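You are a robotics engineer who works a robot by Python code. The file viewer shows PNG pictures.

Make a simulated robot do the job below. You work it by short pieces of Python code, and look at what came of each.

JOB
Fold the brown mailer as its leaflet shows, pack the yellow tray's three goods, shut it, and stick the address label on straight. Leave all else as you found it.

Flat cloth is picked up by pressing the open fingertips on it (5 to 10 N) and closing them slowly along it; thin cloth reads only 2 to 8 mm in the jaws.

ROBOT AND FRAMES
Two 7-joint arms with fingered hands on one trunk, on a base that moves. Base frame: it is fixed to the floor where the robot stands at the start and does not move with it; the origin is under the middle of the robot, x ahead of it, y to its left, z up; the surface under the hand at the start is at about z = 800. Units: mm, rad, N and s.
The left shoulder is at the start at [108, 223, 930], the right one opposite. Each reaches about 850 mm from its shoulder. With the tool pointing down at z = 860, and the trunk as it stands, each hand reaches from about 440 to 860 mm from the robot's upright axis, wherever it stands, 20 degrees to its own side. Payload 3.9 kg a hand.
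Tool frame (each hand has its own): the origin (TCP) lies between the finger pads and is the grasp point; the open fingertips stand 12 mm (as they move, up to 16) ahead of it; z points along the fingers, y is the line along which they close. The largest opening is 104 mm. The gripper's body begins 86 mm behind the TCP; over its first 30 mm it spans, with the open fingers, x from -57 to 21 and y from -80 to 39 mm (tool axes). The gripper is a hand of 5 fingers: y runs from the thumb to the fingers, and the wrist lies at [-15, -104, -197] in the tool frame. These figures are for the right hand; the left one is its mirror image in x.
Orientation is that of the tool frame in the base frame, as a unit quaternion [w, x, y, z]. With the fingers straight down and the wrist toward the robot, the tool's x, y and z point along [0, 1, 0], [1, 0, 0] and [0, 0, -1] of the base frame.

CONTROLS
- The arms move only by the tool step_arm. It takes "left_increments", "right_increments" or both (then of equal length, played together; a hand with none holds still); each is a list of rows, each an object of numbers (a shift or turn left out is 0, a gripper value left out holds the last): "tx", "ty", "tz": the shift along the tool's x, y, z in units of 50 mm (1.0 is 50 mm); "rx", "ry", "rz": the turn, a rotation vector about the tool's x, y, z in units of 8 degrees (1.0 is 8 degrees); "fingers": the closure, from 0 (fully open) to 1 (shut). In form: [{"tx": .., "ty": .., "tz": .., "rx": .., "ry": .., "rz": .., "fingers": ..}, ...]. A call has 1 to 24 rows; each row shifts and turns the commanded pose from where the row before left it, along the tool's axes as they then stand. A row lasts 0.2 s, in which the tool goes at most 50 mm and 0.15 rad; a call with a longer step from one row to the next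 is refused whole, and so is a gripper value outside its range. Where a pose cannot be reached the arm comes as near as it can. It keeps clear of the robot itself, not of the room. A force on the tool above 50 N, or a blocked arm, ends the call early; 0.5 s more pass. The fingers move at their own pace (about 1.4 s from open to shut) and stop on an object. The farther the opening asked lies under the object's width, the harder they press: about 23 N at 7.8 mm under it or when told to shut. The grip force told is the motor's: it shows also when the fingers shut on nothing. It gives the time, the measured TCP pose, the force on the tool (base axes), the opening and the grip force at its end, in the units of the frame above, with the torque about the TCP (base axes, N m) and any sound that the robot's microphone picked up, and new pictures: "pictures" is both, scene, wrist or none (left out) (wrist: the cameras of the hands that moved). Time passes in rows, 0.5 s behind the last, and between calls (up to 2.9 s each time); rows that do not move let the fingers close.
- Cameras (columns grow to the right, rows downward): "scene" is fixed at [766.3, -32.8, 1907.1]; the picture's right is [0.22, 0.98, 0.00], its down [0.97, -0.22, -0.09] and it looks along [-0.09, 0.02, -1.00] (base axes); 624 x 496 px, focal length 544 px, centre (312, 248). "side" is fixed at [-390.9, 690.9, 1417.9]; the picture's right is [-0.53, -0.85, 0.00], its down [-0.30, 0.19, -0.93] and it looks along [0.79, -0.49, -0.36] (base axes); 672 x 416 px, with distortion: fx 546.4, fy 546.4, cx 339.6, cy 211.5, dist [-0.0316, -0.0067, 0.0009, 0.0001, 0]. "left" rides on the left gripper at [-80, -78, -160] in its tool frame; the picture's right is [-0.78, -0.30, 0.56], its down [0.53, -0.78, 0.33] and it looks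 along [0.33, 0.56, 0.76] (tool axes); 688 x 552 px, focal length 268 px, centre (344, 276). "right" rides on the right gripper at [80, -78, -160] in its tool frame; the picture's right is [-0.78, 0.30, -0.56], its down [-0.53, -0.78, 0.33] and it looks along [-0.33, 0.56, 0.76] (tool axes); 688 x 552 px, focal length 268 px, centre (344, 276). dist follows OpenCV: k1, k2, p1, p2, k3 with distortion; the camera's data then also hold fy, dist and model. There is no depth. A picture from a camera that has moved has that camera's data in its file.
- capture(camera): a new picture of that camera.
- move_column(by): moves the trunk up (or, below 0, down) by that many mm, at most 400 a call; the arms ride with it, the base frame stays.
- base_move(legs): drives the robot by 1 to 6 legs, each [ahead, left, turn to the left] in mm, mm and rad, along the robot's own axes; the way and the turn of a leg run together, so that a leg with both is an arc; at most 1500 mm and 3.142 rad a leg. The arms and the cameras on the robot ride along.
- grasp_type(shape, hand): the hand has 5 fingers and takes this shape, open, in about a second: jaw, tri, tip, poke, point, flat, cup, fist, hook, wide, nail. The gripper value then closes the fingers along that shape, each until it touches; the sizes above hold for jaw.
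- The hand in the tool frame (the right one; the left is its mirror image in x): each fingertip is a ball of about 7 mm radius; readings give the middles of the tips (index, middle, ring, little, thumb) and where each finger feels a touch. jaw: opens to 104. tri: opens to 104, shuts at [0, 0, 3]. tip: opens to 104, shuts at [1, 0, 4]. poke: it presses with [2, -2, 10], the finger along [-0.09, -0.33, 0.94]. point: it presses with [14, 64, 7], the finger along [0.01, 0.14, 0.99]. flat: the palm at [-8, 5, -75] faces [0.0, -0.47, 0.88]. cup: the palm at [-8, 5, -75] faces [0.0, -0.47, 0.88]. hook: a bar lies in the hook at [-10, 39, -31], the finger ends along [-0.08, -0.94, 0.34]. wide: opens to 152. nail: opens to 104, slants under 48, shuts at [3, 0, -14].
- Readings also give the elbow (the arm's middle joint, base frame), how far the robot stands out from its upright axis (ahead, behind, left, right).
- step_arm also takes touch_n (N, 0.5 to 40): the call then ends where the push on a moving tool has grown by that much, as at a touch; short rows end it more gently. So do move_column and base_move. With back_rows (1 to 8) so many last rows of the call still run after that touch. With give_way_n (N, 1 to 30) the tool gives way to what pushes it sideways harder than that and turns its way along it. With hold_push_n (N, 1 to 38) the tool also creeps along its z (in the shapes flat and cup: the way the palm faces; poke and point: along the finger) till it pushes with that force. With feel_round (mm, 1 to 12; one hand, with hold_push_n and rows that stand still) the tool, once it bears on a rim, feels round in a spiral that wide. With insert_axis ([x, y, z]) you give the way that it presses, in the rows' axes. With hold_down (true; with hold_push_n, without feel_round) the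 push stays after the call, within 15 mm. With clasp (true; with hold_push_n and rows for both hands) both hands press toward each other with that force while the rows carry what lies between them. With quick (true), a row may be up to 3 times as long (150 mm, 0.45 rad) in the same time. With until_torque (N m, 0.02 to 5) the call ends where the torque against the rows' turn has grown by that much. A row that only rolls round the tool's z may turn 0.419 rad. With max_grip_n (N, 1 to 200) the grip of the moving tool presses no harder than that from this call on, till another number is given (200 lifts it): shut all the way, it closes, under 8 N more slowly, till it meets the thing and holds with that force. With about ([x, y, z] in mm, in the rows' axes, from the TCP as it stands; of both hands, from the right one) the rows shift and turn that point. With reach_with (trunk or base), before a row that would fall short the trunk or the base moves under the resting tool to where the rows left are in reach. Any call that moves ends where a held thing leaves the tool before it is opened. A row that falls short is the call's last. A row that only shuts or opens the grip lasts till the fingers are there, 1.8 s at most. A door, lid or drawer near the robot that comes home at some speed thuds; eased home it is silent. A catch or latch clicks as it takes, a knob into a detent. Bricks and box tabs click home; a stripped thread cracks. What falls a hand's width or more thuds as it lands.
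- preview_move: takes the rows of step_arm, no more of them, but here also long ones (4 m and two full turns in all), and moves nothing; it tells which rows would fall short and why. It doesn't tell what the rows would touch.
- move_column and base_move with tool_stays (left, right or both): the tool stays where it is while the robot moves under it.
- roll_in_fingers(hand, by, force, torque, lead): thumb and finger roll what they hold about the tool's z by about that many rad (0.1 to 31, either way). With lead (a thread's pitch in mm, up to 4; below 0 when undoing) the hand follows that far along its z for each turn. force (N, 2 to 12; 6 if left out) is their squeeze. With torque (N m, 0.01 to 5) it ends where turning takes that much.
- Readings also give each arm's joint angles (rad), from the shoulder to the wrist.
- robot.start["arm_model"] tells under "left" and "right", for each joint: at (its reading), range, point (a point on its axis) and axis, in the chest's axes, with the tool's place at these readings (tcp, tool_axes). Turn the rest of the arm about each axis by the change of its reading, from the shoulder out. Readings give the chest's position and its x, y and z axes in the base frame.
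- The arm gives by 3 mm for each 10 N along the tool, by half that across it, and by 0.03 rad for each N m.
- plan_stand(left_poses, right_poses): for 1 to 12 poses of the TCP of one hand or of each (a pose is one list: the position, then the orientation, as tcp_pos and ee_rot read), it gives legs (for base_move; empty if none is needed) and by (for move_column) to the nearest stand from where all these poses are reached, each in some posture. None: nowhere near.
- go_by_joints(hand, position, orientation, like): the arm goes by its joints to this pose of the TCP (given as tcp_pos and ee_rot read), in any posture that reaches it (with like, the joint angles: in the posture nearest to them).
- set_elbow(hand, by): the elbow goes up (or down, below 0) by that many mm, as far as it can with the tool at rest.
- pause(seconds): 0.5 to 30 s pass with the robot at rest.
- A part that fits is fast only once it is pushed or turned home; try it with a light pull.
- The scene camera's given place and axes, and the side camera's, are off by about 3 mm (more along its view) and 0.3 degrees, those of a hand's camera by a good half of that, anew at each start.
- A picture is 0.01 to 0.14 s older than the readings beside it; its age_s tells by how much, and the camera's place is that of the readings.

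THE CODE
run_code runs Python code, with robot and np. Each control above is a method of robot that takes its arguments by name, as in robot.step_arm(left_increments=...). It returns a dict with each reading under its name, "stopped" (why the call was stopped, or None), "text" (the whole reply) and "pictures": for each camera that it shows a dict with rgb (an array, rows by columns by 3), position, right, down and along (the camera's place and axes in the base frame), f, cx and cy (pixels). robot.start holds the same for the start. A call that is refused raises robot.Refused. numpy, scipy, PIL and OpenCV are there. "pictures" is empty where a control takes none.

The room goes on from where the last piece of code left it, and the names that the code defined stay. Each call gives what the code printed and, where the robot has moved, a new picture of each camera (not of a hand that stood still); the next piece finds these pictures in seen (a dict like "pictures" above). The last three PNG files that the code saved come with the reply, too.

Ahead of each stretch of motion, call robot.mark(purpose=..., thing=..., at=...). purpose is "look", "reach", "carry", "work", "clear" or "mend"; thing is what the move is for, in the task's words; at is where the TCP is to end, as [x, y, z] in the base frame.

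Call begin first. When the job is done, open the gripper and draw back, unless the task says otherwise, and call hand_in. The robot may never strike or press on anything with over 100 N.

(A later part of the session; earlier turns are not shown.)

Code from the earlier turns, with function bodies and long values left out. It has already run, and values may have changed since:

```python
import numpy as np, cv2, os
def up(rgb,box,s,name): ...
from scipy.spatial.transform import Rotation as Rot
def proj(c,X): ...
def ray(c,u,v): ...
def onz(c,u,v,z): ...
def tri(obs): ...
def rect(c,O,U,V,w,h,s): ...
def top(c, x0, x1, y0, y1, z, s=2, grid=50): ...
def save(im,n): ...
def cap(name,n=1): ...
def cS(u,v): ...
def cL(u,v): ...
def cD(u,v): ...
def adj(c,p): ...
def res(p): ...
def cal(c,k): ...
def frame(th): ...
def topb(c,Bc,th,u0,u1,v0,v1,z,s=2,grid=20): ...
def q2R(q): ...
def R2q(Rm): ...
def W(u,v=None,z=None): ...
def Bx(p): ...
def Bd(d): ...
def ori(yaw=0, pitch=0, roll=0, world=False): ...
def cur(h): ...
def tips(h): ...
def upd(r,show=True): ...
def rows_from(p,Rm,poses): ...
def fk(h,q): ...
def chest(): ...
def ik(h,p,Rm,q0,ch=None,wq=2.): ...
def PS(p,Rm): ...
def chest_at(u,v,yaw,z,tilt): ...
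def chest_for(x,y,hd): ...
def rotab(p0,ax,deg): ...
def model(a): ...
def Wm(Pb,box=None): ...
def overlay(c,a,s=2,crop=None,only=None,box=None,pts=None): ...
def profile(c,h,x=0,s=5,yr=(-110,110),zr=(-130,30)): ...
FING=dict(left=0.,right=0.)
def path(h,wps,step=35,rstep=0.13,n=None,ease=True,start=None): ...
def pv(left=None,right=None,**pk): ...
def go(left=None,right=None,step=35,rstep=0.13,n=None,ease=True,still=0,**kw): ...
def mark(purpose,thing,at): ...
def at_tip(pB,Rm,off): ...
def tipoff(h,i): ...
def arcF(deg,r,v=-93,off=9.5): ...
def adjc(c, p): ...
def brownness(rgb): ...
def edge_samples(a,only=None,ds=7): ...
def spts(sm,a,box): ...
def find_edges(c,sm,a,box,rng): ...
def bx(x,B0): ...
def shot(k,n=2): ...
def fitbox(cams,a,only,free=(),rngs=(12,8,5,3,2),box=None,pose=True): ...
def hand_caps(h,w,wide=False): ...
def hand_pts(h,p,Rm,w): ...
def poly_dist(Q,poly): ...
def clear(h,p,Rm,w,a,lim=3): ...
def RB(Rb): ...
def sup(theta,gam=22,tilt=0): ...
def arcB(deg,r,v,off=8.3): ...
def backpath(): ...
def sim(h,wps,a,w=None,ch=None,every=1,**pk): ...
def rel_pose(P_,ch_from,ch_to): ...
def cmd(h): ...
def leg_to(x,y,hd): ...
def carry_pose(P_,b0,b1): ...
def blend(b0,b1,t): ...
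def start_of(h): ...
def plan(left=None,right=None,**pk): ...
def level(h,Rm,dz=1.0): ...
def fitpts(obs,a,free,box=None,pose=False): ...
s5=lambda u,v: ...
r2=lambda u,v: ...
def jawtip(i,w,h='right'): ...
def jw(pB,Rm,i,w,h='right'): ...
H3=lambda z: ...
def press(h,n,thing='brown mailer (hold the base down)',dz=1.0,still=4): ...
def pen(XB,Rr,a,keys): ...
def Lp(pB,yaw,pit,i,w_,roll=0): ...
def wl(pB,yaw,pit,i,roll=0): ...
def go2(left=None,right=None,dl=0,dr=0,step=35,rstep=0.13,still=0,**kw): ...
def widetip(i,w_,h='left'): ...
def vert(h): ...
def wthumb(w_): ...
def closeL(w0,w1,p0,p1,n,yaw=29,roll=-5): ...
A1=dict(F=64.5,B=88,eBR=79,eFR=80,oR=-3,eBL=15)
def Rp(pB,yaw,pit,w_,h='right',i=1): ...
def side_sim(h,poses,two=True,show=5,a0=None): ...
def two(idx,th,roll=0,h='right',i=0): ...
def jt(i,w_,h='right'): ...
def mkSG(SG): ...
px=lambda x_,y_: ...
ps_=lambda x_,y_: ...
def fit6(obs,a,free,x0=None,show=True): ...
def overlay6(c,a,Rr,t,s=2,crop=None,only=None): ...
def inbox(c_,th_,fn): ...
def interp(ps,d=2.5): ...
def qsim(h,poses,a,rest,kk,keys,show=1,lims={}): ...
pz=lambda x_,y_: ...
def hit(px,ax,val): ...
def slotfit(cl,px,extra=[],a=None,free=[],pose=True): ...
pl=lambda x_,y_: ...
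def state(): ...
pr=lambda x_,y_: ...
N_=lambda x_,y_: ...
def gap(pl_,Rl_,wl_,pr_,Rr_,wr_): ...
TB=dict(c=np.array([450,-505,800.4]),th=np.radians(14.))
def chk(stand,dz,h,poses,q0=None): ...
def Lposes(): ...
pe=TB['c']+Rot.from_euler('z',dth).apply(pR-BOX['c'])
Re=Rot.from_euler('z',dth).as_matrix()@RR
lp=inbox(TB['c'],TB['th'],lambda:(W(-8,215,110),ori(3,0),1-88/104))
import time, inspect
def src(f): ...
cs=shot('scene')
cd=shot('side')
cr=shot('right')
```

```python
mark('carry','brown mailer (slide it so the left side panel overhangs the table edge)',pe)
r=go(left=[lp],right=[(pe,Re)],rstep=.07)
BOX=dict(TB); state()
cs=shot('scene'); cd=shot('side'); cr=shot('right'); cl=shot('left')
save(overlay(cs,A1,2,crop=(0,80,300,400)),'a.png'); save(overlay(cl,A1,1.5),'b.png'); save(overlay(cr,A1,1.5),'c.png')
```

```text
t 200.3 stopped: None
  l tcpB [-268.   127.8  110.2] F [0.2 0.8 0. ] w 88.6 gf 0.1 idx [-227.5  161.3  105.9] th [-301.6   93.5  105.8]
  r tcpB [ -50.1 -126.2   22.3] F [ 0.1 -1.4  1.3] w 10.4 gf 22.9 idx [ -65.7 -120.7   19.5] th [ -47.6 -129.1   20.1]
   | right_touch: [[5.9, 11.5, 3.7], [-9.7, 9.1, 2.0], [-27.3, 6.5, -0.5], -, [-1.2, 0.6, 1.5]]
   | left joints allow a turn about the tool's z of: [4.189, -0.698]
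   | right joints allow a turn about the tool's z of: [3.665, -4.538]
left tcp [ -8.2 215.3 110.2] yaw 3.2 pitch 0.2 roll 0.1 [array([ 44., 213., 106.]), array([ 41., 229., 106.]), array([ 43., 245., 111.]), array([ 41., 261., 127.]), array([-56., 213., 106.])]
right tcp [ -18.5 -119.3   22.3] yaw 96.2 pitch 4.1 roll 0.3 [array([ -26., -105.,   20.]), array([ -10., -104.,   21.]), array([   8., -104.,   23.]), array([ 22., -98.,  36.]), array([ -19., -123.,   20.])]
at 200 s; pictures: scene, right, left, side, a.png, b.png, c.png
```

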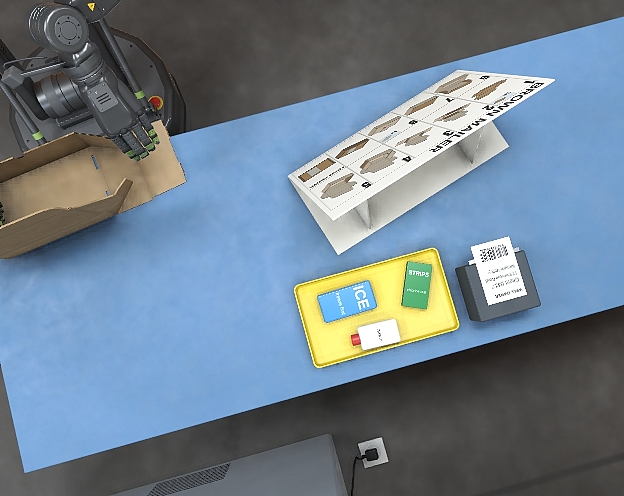

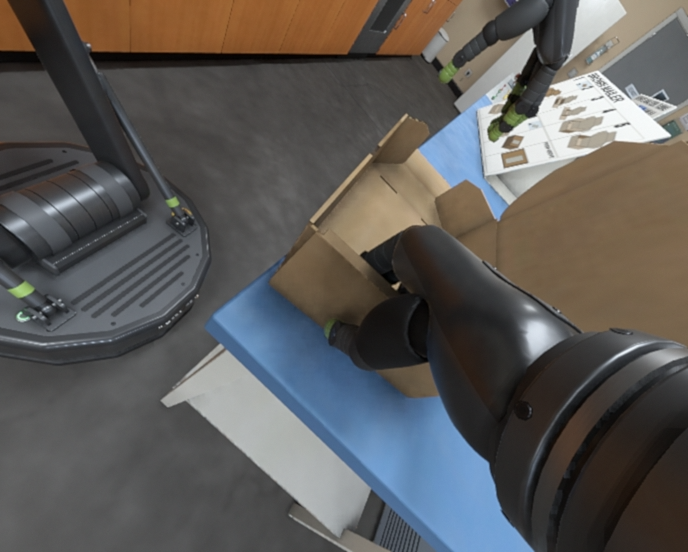

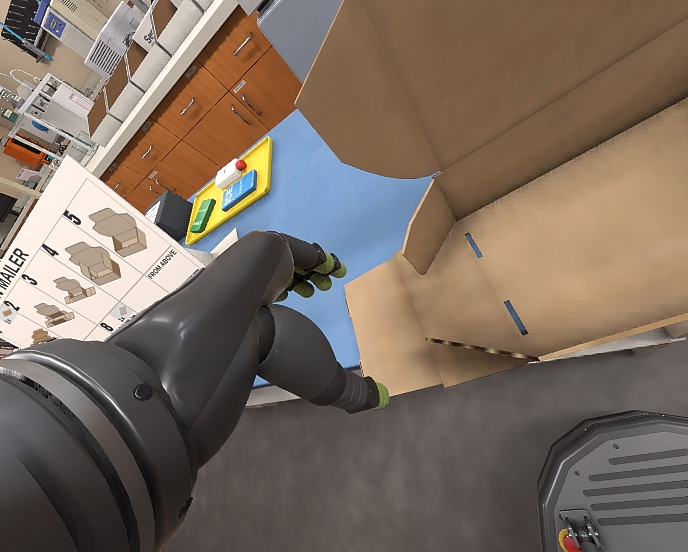

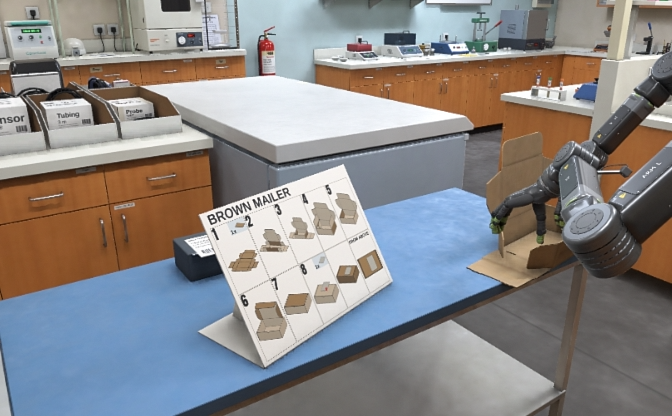

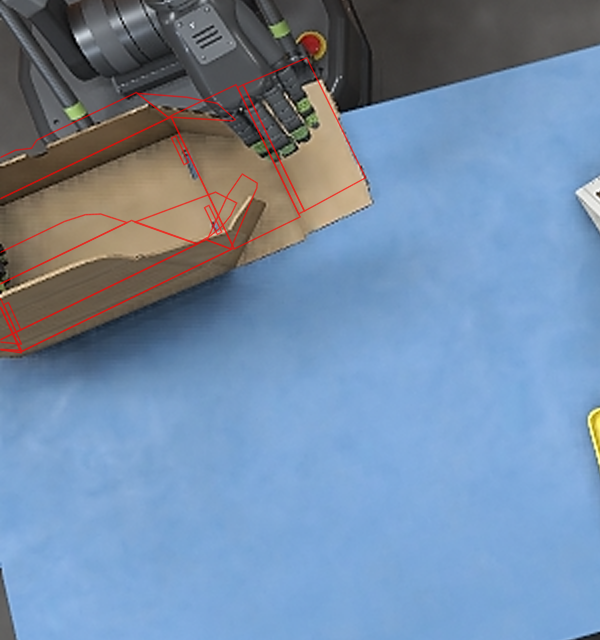

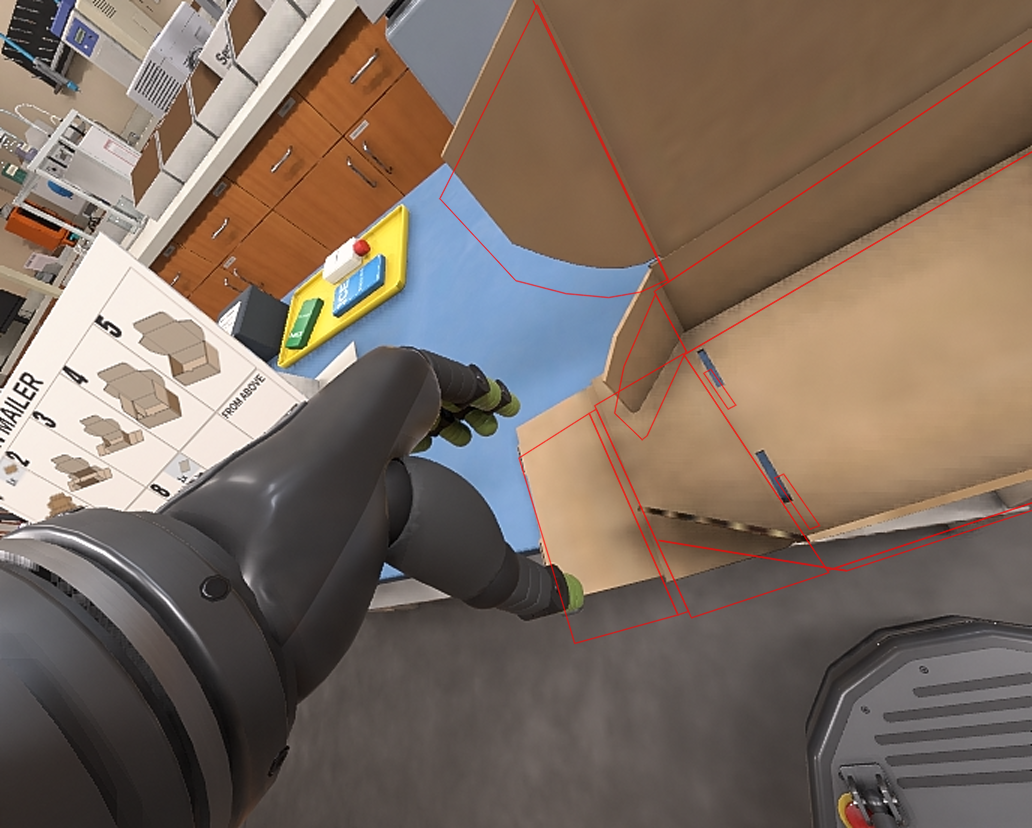

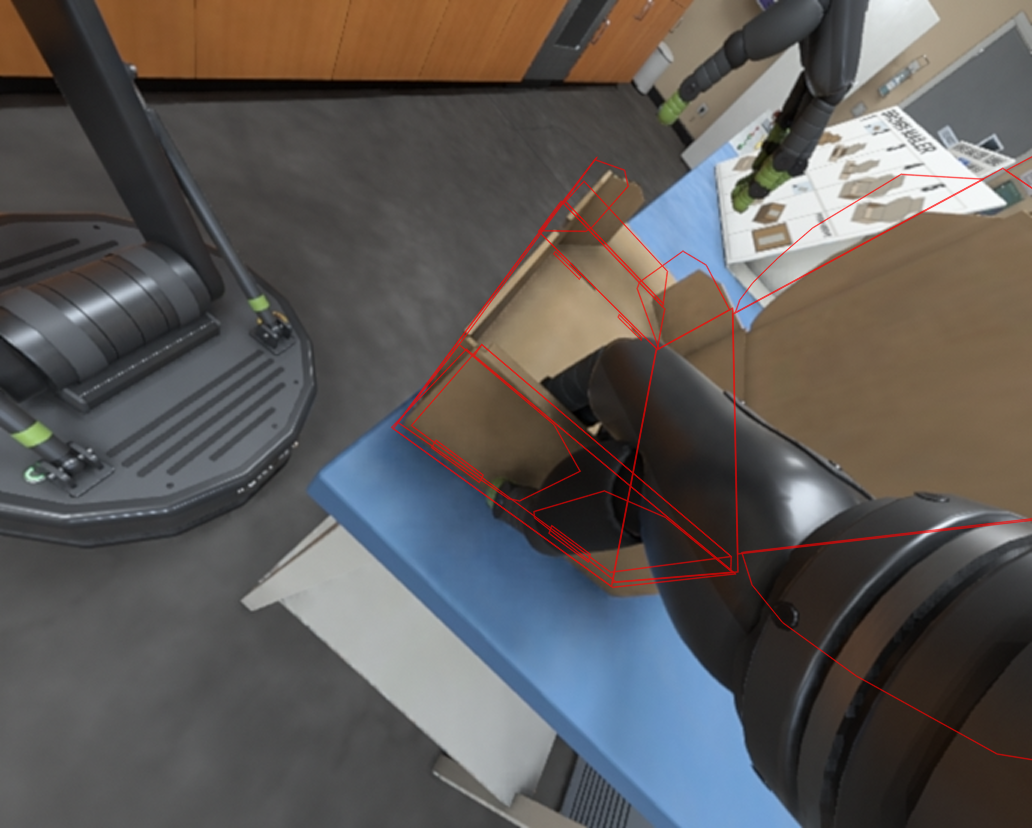

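```python
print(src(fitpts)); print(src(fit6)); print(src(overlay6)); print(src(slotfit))
b0=dict(c=W(np.array([9.,0,0])),th=BOX['th']-np.radians(3))
a,b=fitbox([cs,cl,cr],A1,['oL','iL','slotLa','slotLb','F','B','eFL','eBL','oR'],free=('F','B','eFL','eBL'),box=b0,rngs=(8,5,3,2))
save(overlay(cs,a,3,crop=(0,80,220,280),box=b),'a.png'); save(overlay(cl,a,1.5,box=b),'b.png'); save(overlay(cr,a,1.5,box=b),'c.png')
```

```text
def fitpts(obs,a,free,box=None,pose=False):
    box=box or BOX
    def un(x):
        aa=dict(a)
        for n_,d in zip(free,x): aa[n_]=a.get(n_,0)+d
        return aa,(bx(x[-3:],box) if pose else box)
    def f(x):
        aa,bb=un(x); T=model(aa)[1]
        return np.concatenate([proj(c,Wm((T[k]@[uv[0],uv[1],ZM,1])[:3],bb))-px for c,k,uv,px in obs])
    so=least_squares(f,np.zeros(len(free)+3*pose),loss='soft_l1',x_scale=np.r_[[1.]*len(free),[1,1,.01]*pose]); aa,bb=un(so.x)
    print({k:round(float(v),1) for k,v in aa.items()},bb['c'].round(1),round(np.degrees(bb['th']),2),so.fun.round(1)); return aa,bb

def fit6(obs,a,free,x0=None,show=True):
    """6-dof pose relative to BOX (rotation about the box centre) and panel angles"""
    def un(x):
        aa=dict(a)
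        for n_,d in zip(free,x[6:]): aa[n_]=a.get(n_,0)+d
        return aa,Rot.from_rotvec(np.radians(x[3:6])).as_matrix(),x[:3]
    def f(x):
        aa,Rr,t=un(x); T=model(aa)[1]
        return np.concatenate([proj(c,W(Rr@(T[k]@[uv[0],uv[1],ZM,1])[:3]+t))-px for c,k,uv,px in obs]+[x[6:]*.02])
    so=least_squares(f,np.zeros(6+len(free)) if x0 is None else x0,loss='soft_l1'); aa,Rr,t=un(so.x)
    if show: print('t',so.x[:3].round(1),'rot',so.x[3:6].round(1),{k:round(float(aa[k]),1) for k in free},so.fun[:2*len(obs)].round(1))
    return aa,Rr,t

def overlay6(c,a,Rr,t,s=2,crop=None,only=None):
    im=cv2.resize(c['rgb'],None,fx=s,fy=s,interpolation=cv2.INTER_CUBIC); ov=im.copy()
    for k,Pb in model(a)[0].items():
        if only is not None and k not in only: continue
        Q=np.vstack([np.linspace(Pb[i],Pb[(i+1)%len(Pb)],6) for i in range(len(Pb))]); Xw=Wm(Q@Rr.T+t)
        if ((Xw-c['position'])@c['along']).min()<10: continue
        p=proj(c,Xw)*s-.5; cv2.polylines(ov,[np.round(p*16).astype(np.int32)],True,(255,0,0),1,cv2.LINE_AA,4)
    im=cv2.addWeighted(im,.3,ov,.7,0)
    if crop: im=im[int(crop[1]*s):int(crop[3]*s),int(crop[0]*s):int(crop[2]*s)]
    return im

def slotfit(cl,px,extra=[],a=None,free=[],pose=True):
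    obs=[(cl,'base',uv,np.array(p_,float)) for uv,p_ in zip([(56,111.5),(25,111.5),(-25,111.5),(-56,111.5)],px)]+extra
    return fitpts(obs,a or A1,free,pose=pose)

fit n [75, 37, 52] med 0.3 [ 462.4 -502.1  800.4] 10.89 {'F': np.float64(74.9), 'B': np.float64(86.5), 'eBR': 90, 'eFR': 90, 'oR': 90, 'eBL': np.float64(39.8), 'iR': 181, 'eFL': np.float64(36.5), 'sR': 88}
at 200 s; pictures: a.png, b.png, c.png
```

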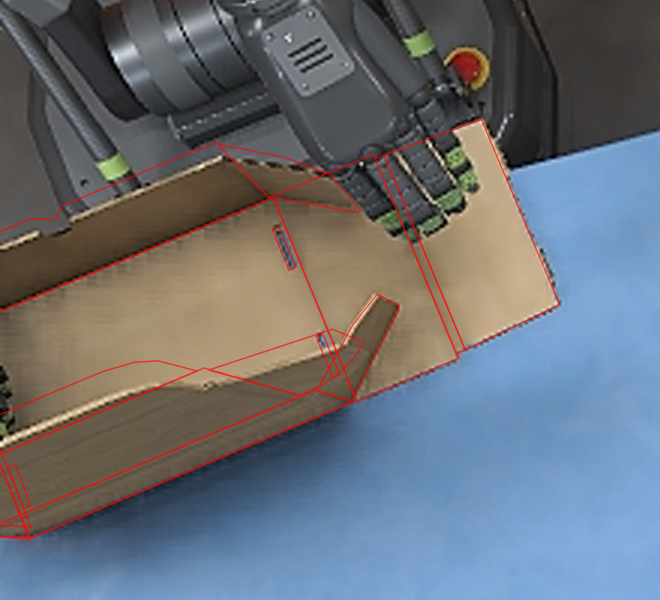

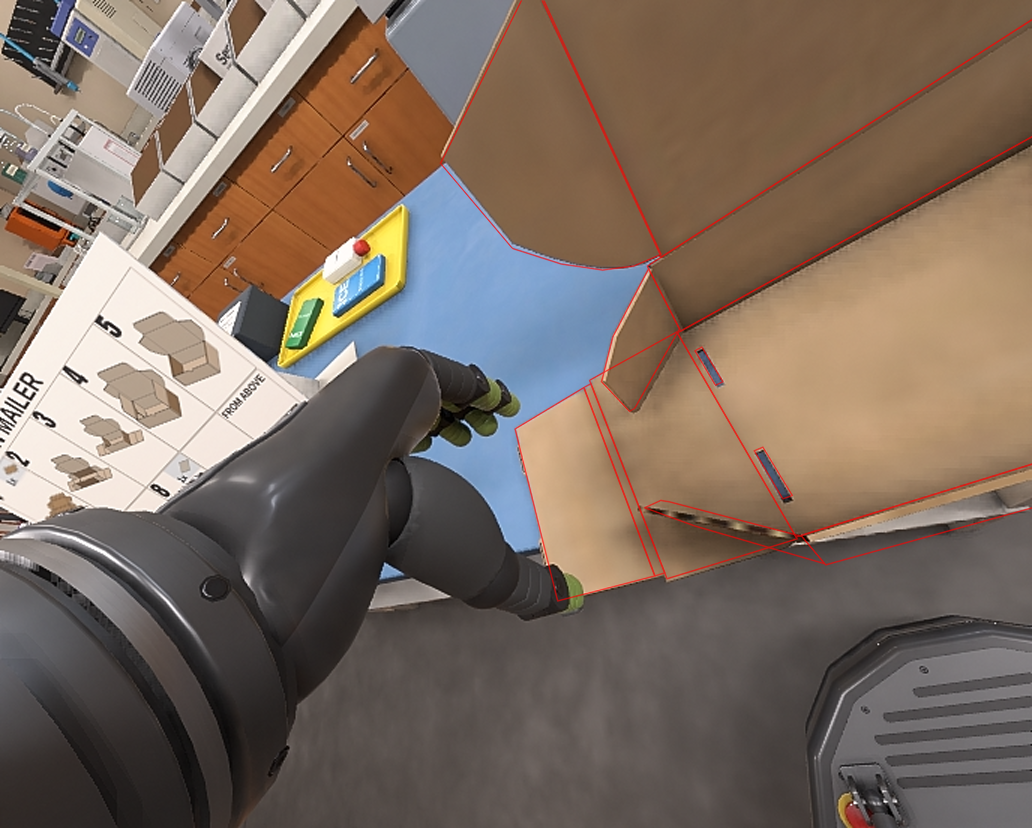

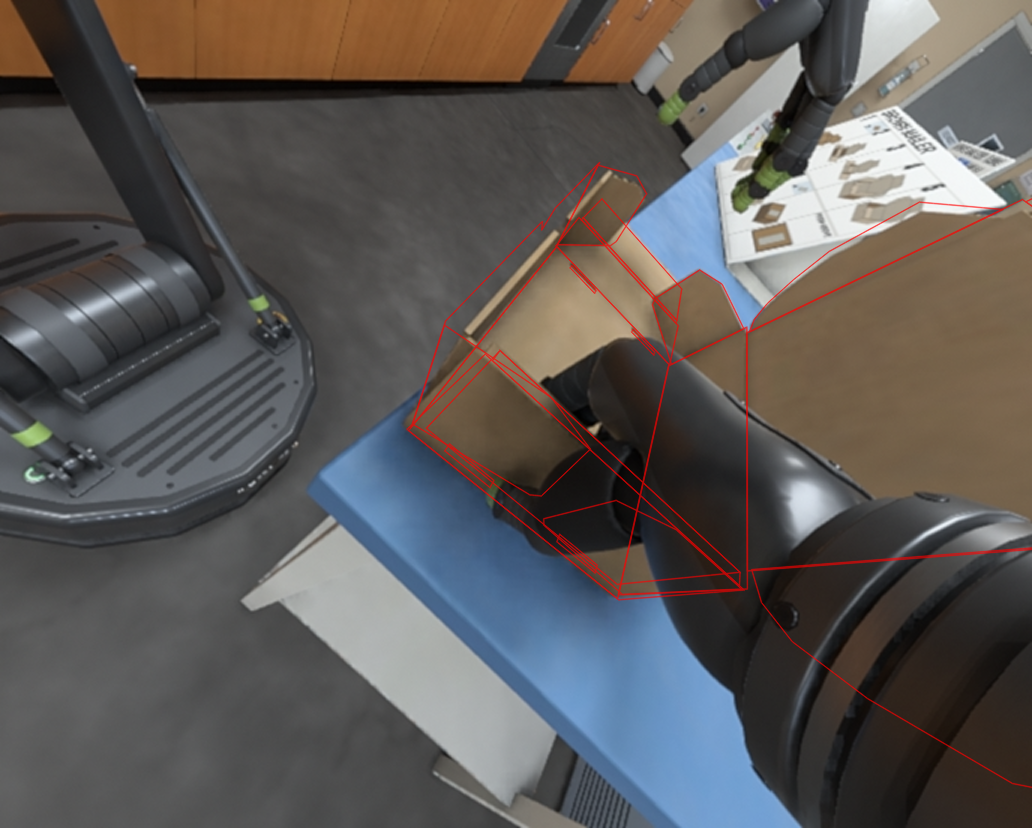

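```python
A1.update(F=86,B=86.5,eBL=39.8,eFL=30)
BOX=dict(b); p,Rm=cur('right'); pB=Bx(p); print(pB)
dth=TB['th']-BOX['th']+np.radians(.5)
Rz=Rot.from_euler('z',dth).as_matrix()
BOX=dict(TB); pe=W(pB); pe[2]=p[2]-1.2; Re=Rz@Rm
lp=(W(-8,208,62),ori(3),1-88/104)
print(pv(left=[lp],right=[(pe,Re)],step=15,rstep=.03))
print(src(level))
for w_ in (55,):
    Ra=ori(92,-6); pa=W(-18,-93.5,12)
    print([Bx(pa+Ra@jt(i,w_,'right')).round(1) for i in range(5)])
```

```text
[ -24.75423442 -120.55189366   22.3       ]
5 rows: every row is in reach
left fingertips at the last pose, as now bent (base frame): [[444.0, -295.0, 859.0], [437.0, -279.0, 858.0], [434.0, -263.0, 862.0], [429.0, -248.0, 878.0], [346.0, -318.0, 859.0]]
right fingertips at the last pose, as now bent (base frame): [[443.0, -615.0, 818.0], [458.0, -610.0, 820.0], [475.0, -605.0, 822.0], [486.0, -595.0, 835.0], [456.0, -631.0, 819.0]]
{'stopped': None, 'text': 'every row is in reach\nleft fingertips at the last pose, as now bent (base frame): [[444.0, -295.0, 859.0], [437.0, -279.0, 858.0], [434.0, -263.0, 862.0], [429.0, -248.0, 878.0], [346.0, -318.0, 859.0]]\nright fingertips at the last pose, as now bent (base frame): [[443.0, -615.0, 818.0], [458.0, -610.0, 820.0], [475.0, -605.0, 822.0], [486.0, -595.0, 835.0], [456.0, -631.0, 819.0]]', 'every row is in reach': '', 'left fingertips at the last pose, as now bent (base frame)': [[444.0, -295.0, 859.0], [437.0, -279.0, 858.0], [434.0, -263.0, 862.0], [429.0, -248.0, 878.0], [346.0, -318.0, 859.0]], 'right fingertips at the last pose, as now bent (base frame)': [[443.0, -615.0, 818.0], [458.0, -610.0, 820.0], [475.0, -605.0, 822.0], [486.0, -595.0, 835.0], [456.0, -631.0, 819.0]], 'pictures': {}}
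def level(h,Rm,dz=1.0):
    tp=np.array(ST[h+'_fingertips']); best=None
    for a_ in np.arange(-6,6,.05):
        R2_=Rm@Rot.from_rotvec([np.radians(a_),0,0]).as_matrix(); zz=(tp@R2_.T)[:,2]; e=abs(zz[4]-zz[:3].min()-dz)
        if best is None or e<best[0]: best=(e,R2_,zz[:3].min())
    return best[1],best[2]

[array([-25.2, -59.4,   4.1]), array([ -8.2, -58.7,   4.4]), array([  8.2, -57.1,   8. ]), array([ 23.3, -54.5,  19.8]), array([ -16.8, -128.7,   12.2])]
at 200 s; pictures: scene, side
```

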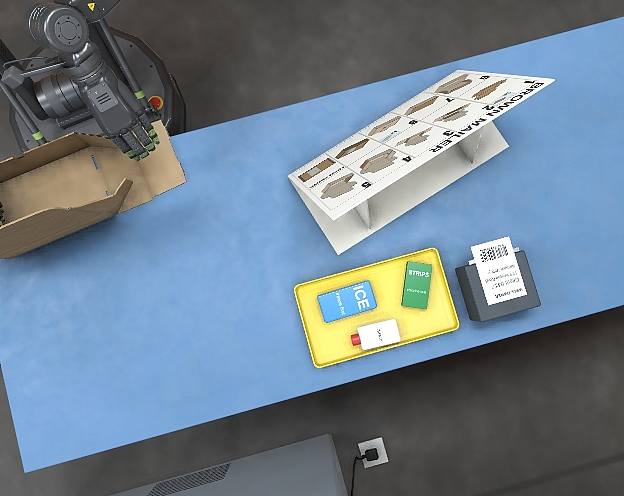

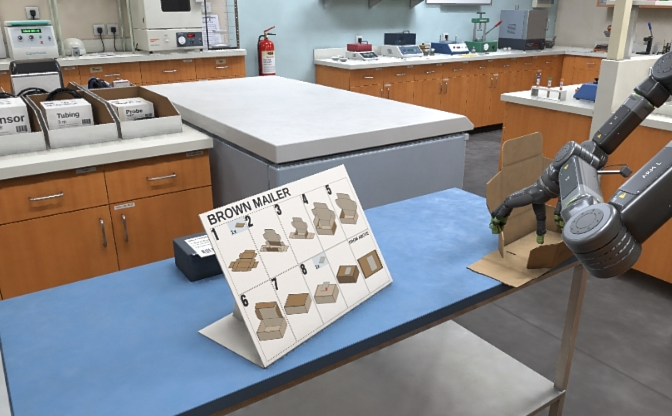

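```python
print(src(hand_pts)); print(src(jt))
N,X,rr=hand_pts('right',W(-18,-92,17),ori(92,-4),58)
for n_,x_,r_ in zip(N,X,rr):
    if 'th' in n_: print(n_,Bx(x_).round(0),r_)
```

```text
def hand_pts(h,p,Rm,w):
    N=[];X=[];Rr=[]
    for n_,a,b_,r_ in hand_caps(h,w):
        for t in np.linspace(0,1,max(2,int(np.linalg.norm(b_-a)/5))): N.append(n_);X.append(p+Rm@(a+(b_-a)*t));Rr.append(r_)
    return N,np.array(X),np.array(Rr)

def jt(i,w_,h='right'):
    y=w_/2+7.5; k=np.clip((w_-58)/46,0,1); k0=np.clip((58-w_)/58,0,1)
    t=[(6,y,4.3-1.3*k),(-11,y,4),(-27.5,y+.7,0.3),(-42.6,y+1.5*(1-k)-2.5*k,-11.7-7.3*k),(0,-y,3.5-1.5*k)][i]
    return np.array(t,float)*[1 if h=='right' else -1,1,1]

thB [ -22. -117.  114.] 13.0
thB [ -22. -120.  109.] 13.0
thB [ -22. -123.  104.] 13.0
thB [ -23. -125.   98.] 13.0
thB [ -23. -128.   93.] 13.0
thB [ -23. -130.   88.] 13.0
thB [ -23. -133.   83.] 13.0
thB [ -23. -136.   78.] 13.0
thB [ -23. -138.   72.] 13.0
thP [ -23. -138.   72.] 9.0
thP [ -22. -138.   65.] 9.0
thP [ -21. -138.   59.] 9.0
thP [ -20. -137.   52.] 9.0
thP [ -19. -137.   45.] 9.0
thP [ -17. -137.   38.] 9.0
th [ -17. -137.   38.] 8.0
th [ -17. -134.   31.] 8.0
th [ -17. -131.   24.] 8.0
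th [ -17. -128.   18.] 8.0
at 200 s; pictures: none, as the robot has not moved
```

```python
mark('carry','brown mailer (slide it so the left side panel overhangs the table edge)',pe)
r=go(left=[lp],right=[(pe,Re)],step=12,rstep=.025)
state()
cs=shot('scene'); cr=shot('right'); cl=shot('left')
a,b=fitbox([cs,cl,cr],A1,['oL','iL','slotLa','slotLb','B','eBL','oR'],free=('B','eBL'),rngs=(8,5,3,2))
save(overlay(cs,a,3,crop=(0,80,220,280),box=b),'a.png'); save(overlay(cl,a,1.5,box=b),'b.png'); save(overlay(cr,a,1.5,box=b),'c.png')
```

```text
t 202.9 stopped: None
  l tcpB [ -8.3 208.6  62. ] F [-0.7  0.4 -0.4] w 86.6 gf 0.1 idx [ 42.7 204.6  58.7] th [-59.2 205.4  58.8]
  r tcpB [ -23.5 -120.6   22.3] F [1.1 0.1 1.7] w 10.0 gf 22.5 idx [ -32.3 -106.6   19.6] th [ -21.5 -123.6   19.8]
   | right_touch: [[6.0, 12.5, 3.3], [-9.4, 9.4, 2.2], [-26.0, 6.5, 0.2], -, [-0.8, 0.4, 2.0]]
   | left joints allow a turn about the tool's z of: [4.189, -0.873]
   | right joints allow a turn about the tool's z of: [3.84, -4.363]
left tcp [ -8.3 208.6  62. ] yaw 2.8 pitch 0.2 roll -0.0 [array([ 43., 205.,  59.]), array([ 42., 222.,  58.]), array([ 43., 238.,  63.]), array([ 41., 254.,  78.]), array([-59., 205.,  59.])]
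right tcp [ -23.5 -120.6   22.3] yaw 100.0 pitch 4.4 roll 0.3 [array([ -32., -107.,   20.]), array([ -15., -105.,   21.]), array([   1., -105.,   23.]), array([ 15., -96.,  36.]), array([ -22., -124.,   20.])]
fit n [69, 23, 28] med 0.2 [ 448.8 -507.7  800.4] 14.92 {'F': 86, 'B': np.float64(83.4), 'eBR': 90, 'eFR': 90, 'oR': 90, 'eBL': np.float64(38.3), 'iR': 181, 'eFL': 30, 'sR': 88}
at 203 s; pictures: scene, right, left, side, a.png, b.png, c.png
```

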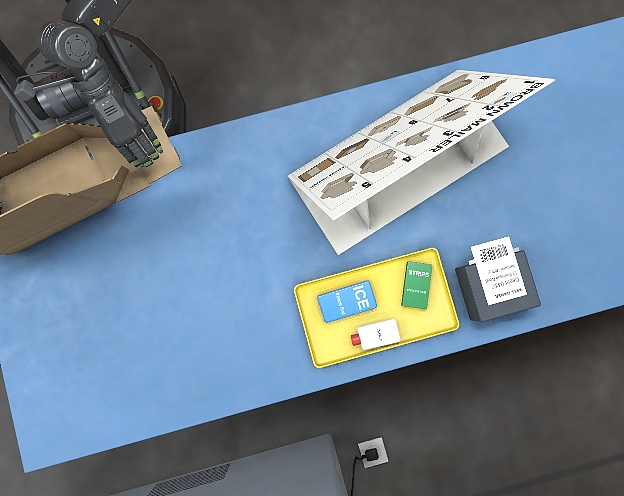

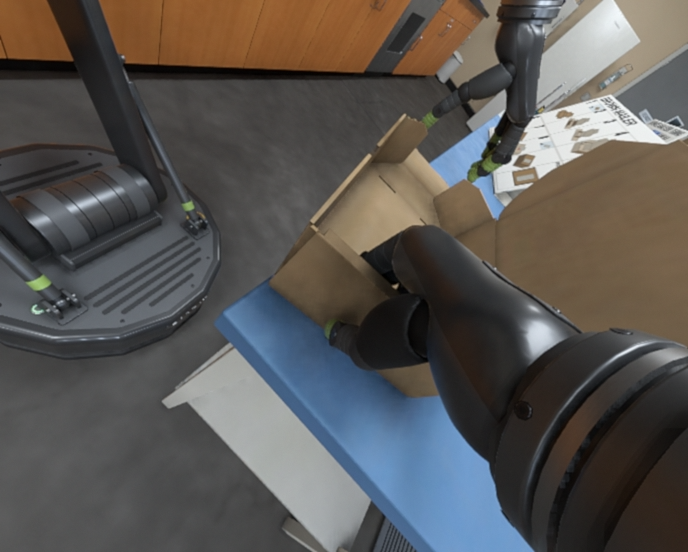

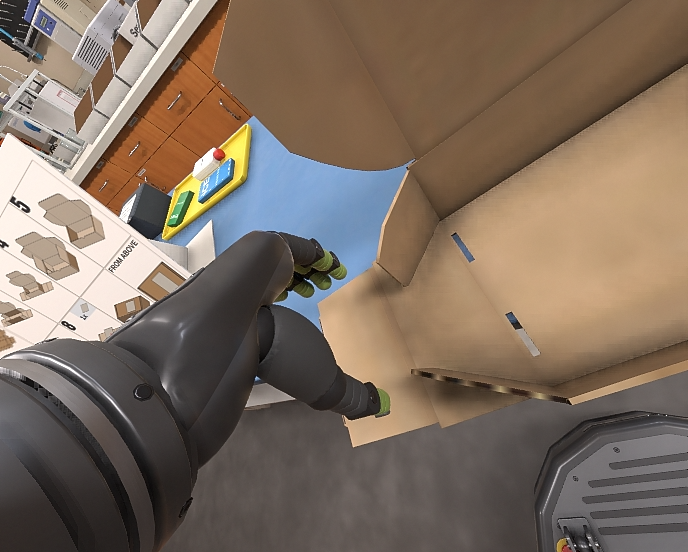

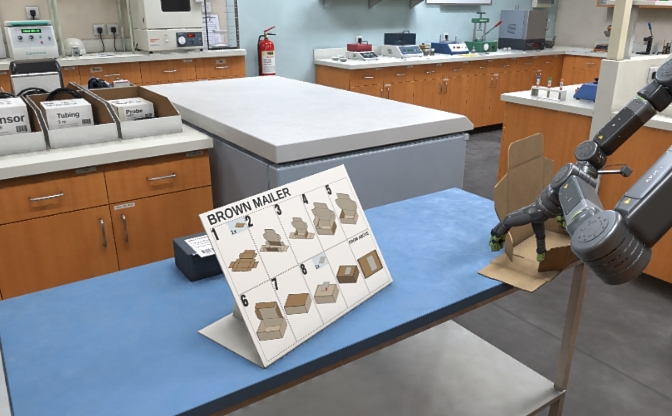

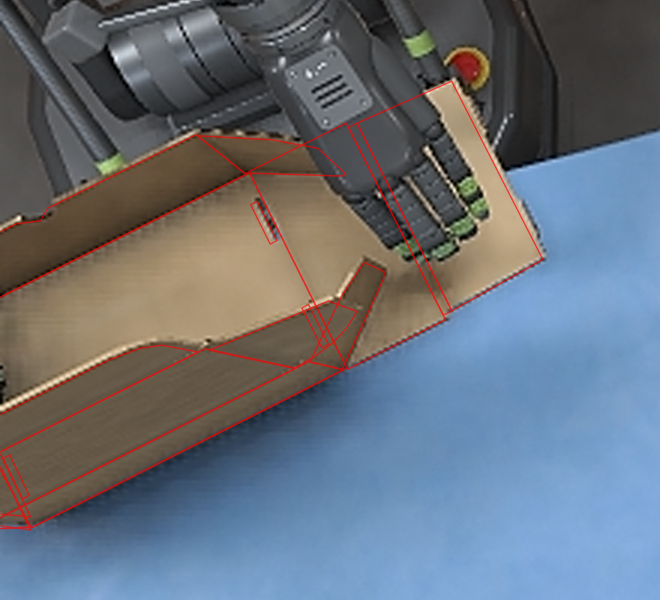

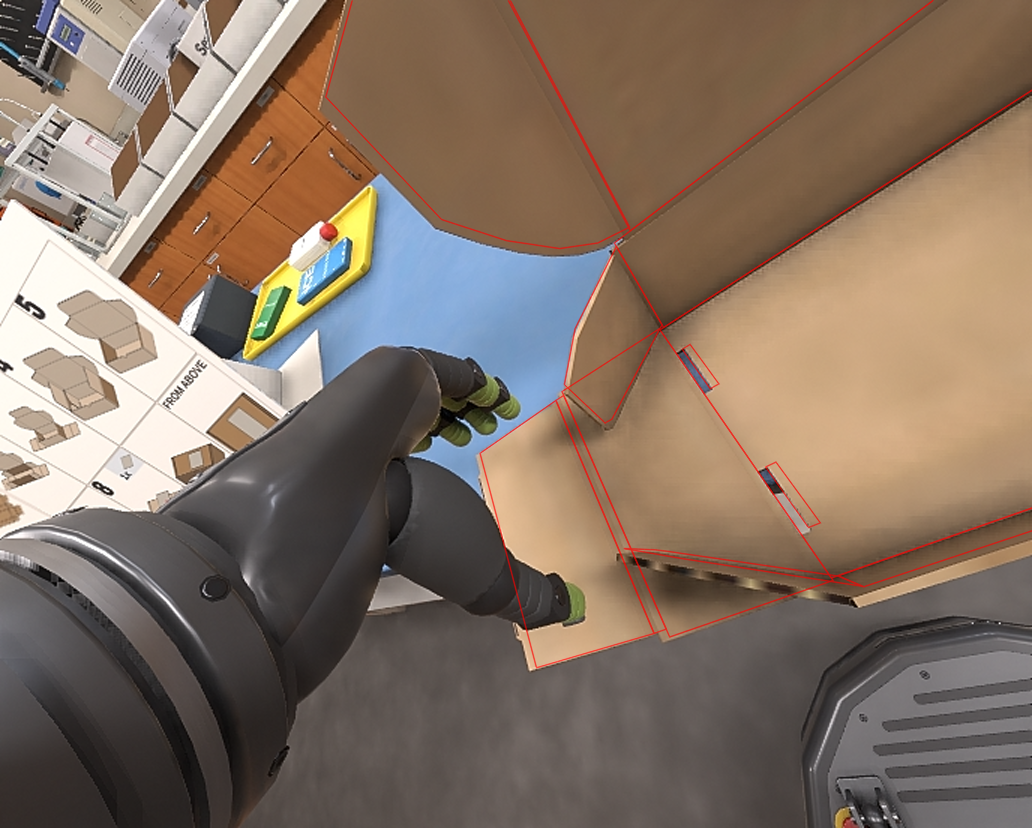

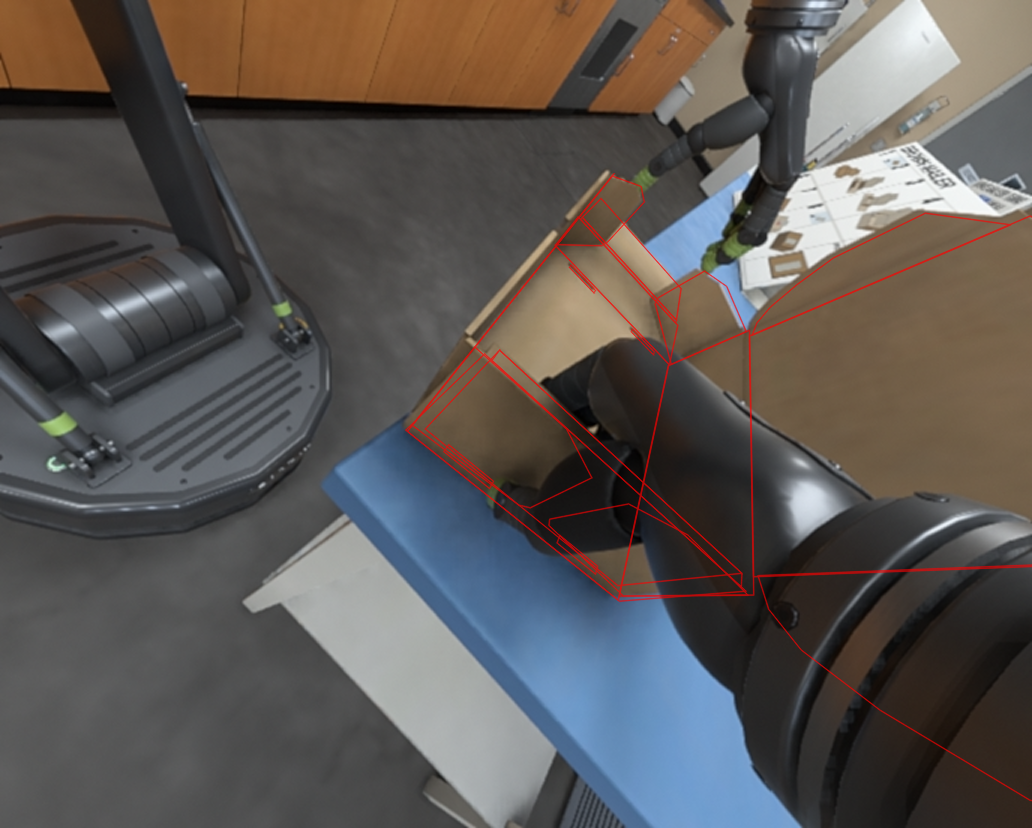

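```python
BOX=dict(c=np.array([448.5,-505.8,800.4]),th=np.radians(14.8))
p,Rm=cur('right')
Ra=ori(94,-4.5); pa=W(-20,-93,18.5)
mark('work','brown mailer (hold the base down)',pa)
w58=1-58/104
rows=[{'fingers':w58,'tx':0.}]
FING['right']=w58
rows+=path('right',[(pa,Ra)],step=14,rstep=.08,ease=False)[0]
r=upd(robot.step_arm(right_increments=rows,max_grip_n=200))
state()
r=upd(robot.step_arm(right_increments=[{'tz':0.}]*4,hold_push_n=22,hold_down=True))
state()
cs=shot('scene'); cr=shot('right'); cl=shot('left')
save(overlay(cs,A1,3,crop=(0,80,220,280)),'a.png'); save(overlay(cl,A1,1.5),'b.png'); save(overlay(cr,A1,1.5),'c.png')
```

```text
t 205.5 stopped: None
  l tcpB [ -3.8 209.3  61.9] F [ 0.2  0.1 -0.6] w 86.6 gf 0.0 idx [ 47.1 204.6  58.6] th [-54.7 206.8  58.7]
  r tcpB [-20.9 -91.9  17.4] F [ 0.5 -1.3  3.2] w 56.9 gf 0.0 idx [-29.  -56.7  10.6] th [ -17.8 -129.2   17.6]
   | right_touch: [[9.8, 38.5, 12.6], [-7.2, 35.3, 12.1], -, -, [2.1, -31.2, -55.3]]
   | right joints allow a turn about the tool's z of: [0.349, -4.887]
left tcp [ -3.8 209.3  61.9] yaw 2.0 pitch 0.2 roll -0.0 [array([ 47., 205.,  59.]), array([ 47., 222.,  58.]), array([ 48., 238.,  63.]), array([ 46., 254.,  78.]), array([-55., 207.,  59.])]
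right tcp [-20.9 -91.9  17.4] yaw 94.0 pitch -4.4 roll -0.1 [array([-29., -57.,  11.]), array([-13., -56.,  10.]), array([  4., -54.,  15.]), array([ 18., -50.,  27.]), array([ -18., -129.,   18.])]
t 206.9 stopped: None
  l tcpB [ -4.5 209.5  63. ] F [0.1 0.8 1. ] w 86.6 gf 0.0 idx [ 46.4 204.8  59.8] th [-55.5 207.   59.7]
  r tcpB [-20.9 -90.8  15.3] F [-1.  -0.3 21.5] w 54.2 gf 3.8 idx [-29.3 -57.4   9.5] th [ -18.2 -125.7   13.9]
   | left_mean force: [-0.17, -0.03, 0.03]
   | right_mean force: [-0.9, -1.57, 17.3]
   | right_still pressing with: 22
   | right_touch: [[9.8, 35.9, 10.8], [-8.4, 32.2, 12.1], -, -, [2.0, -30.8, -56.4]]
   | right joints allow a turn about the tool's z of: [0.349, -4.712]
left tcp [ -4.5 209.5  63. ] yaw 2.0 pitch 0.3 roll 0.0 [array([ 46., 205.,  60.]), array([ 46., 223.,  59.]), array([ 47., 239.,  64.]), array([ 46., 254.,  79.]), array([-55., 207.,  60.])]
right tcp [-20.9 -90.8  15.3] yaw 94.0 pitch -3.2 roll -0.3 [array([-29., -57.,   9.]), array([-12., -56.,   9.]), array([  4., -58.,  14.]), array([ 19., -55.,  26.]), array([ -18., -126.,   14.])]
at 207 s; pictures: scene, right, side, a.png, b.png, c.png
```

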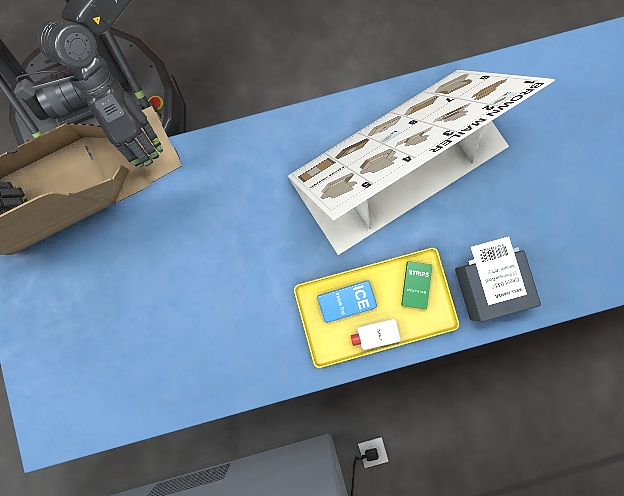

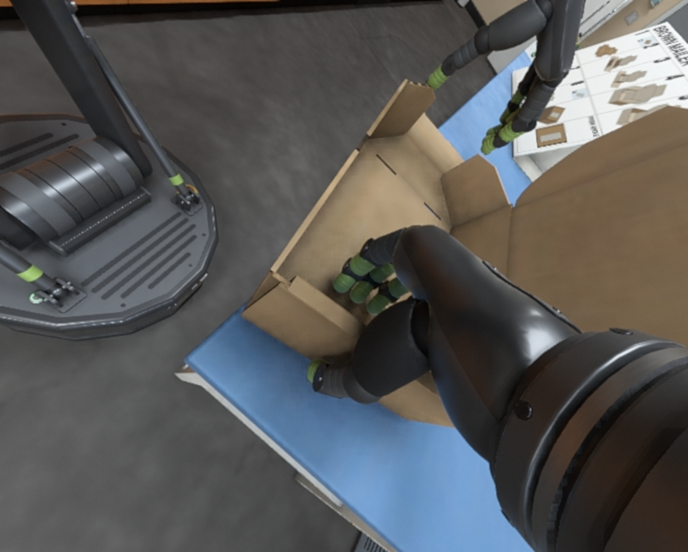

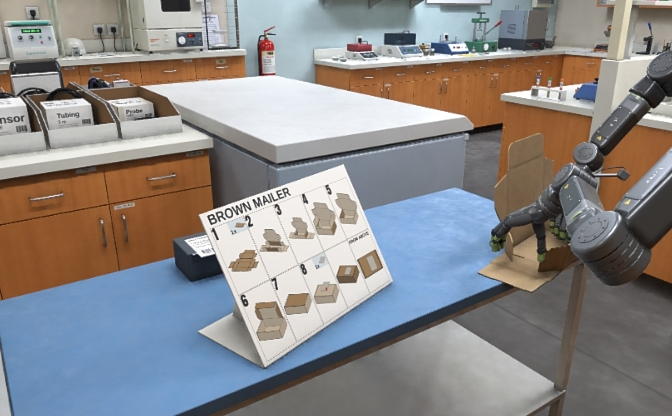

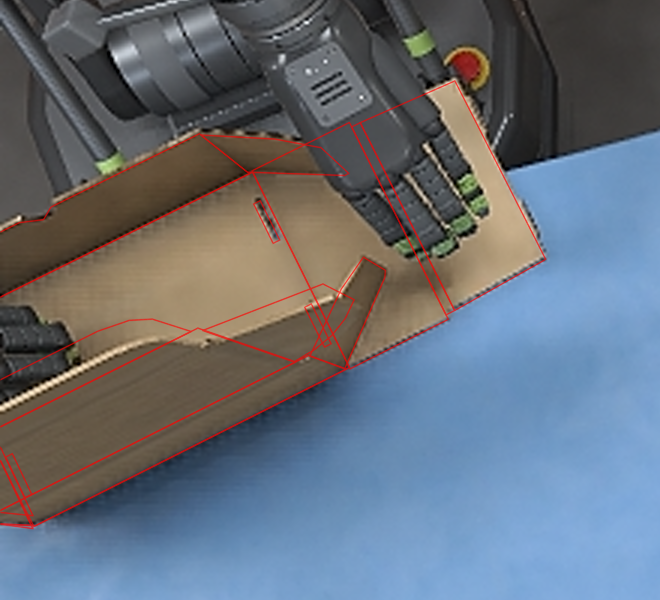

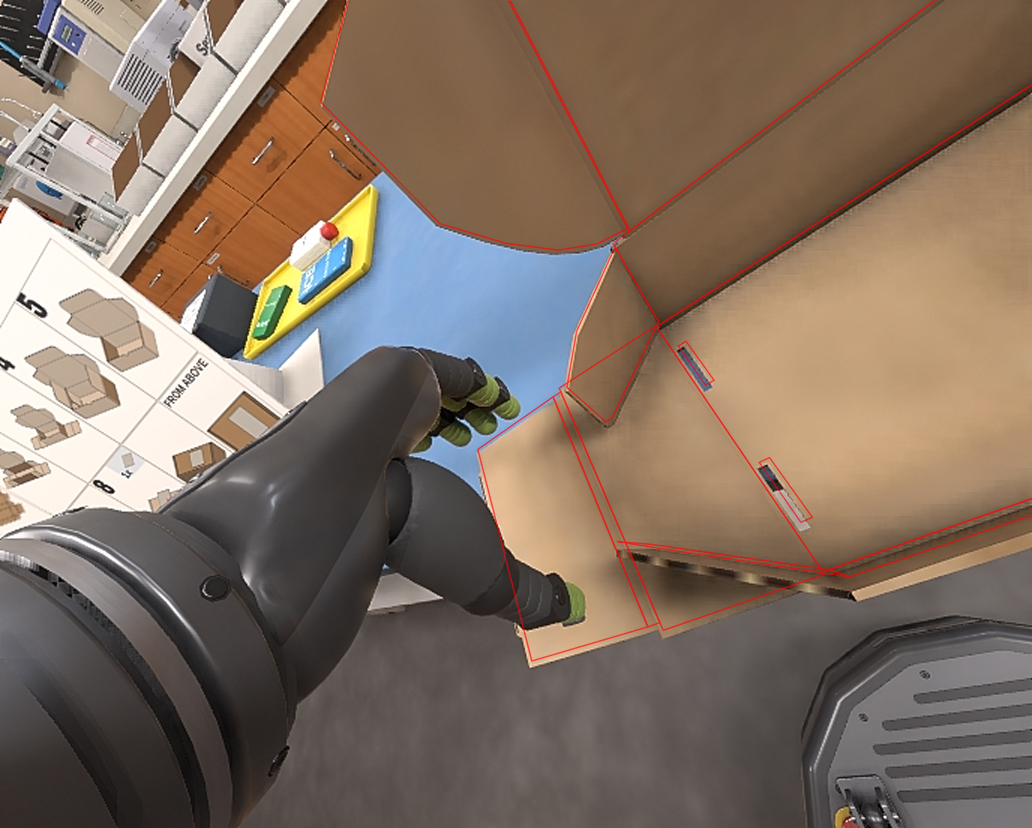

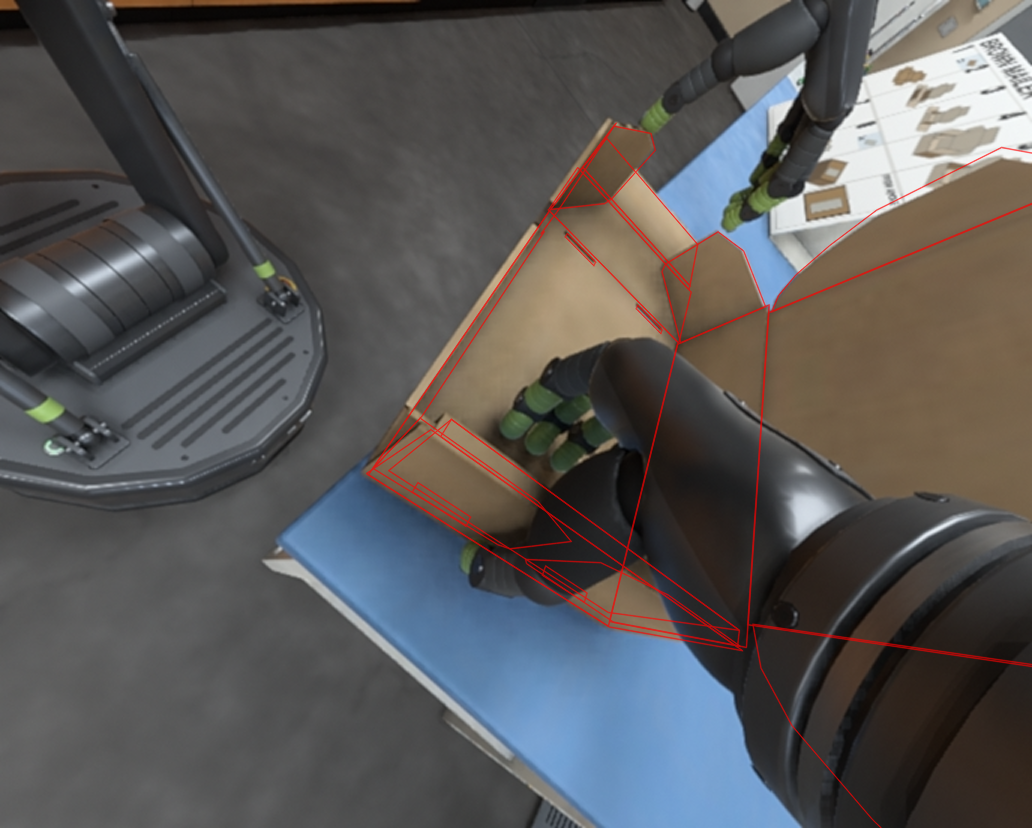

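```python
def crop(c,x0,y0,x1,y1,s=4,grid=10):
    im=cv2.resize(c['rgb'][y0:y1,x0:x1],None,fx=s,fy=s,interpolation=cv2.INTER_CUBIC).copy()
    for x in range((x0//grid+1)*grid,x1,grid):
        cv2.line(im,(int((x-x0)*s),0),(int((x-x0)*s),6),(255,255,0),1)
        if x%(2*grid)==0: cv2.putText(im,str(x),(int((x-x0)*s)-12,18),0,.4,(255,255,0),1)
    for y in range((y0//grid+1)*grid,y1,grid):
        cv2.line(im,(0,int((y-y0)*s)),(6,int((y-y0)*s)),(255,255,0),1)
        if y%(2*grid)==0: cv2.putText(im,str(y),(8,int((y-y0)*s)+4),0,.4,(255,255,0),1)
    return im
a,b=fitbox([cs,cl,cr],A1,['oL','iL','slotLa','slotLb','B','eBL','F','eFL','lid','wL'],free=('B','eBL','F','eFL','lid','wL'),rngs=(5,4,3,2))
save(overlay(cl,a,3,crop=(300,120,688,460),box=b),'a.png'); save(overlay(cr,a,3,crop=(230,60,540,440),box=b),'b.png'); save(crop(cr,230,220,400,400,6),'c.png')
```

```text
fit n [68, 38, 26] med 0.25 [ 447.9 -504.1  800.4] 15.2 {'F': np.float64(86.0), 'B': np.float64(86.6), 'eBR': 90, 'eFR': 90, 'oR': 90, 'eBL': np.float64(39.1), 'iR': 181, 'eFL': np.float64(30.0), 'sR': 88, 'lid': np.float64(-6.3), 'wL': np.float64(3.5)}
at 207 s; pictures: a.png, b.png, c.png
```

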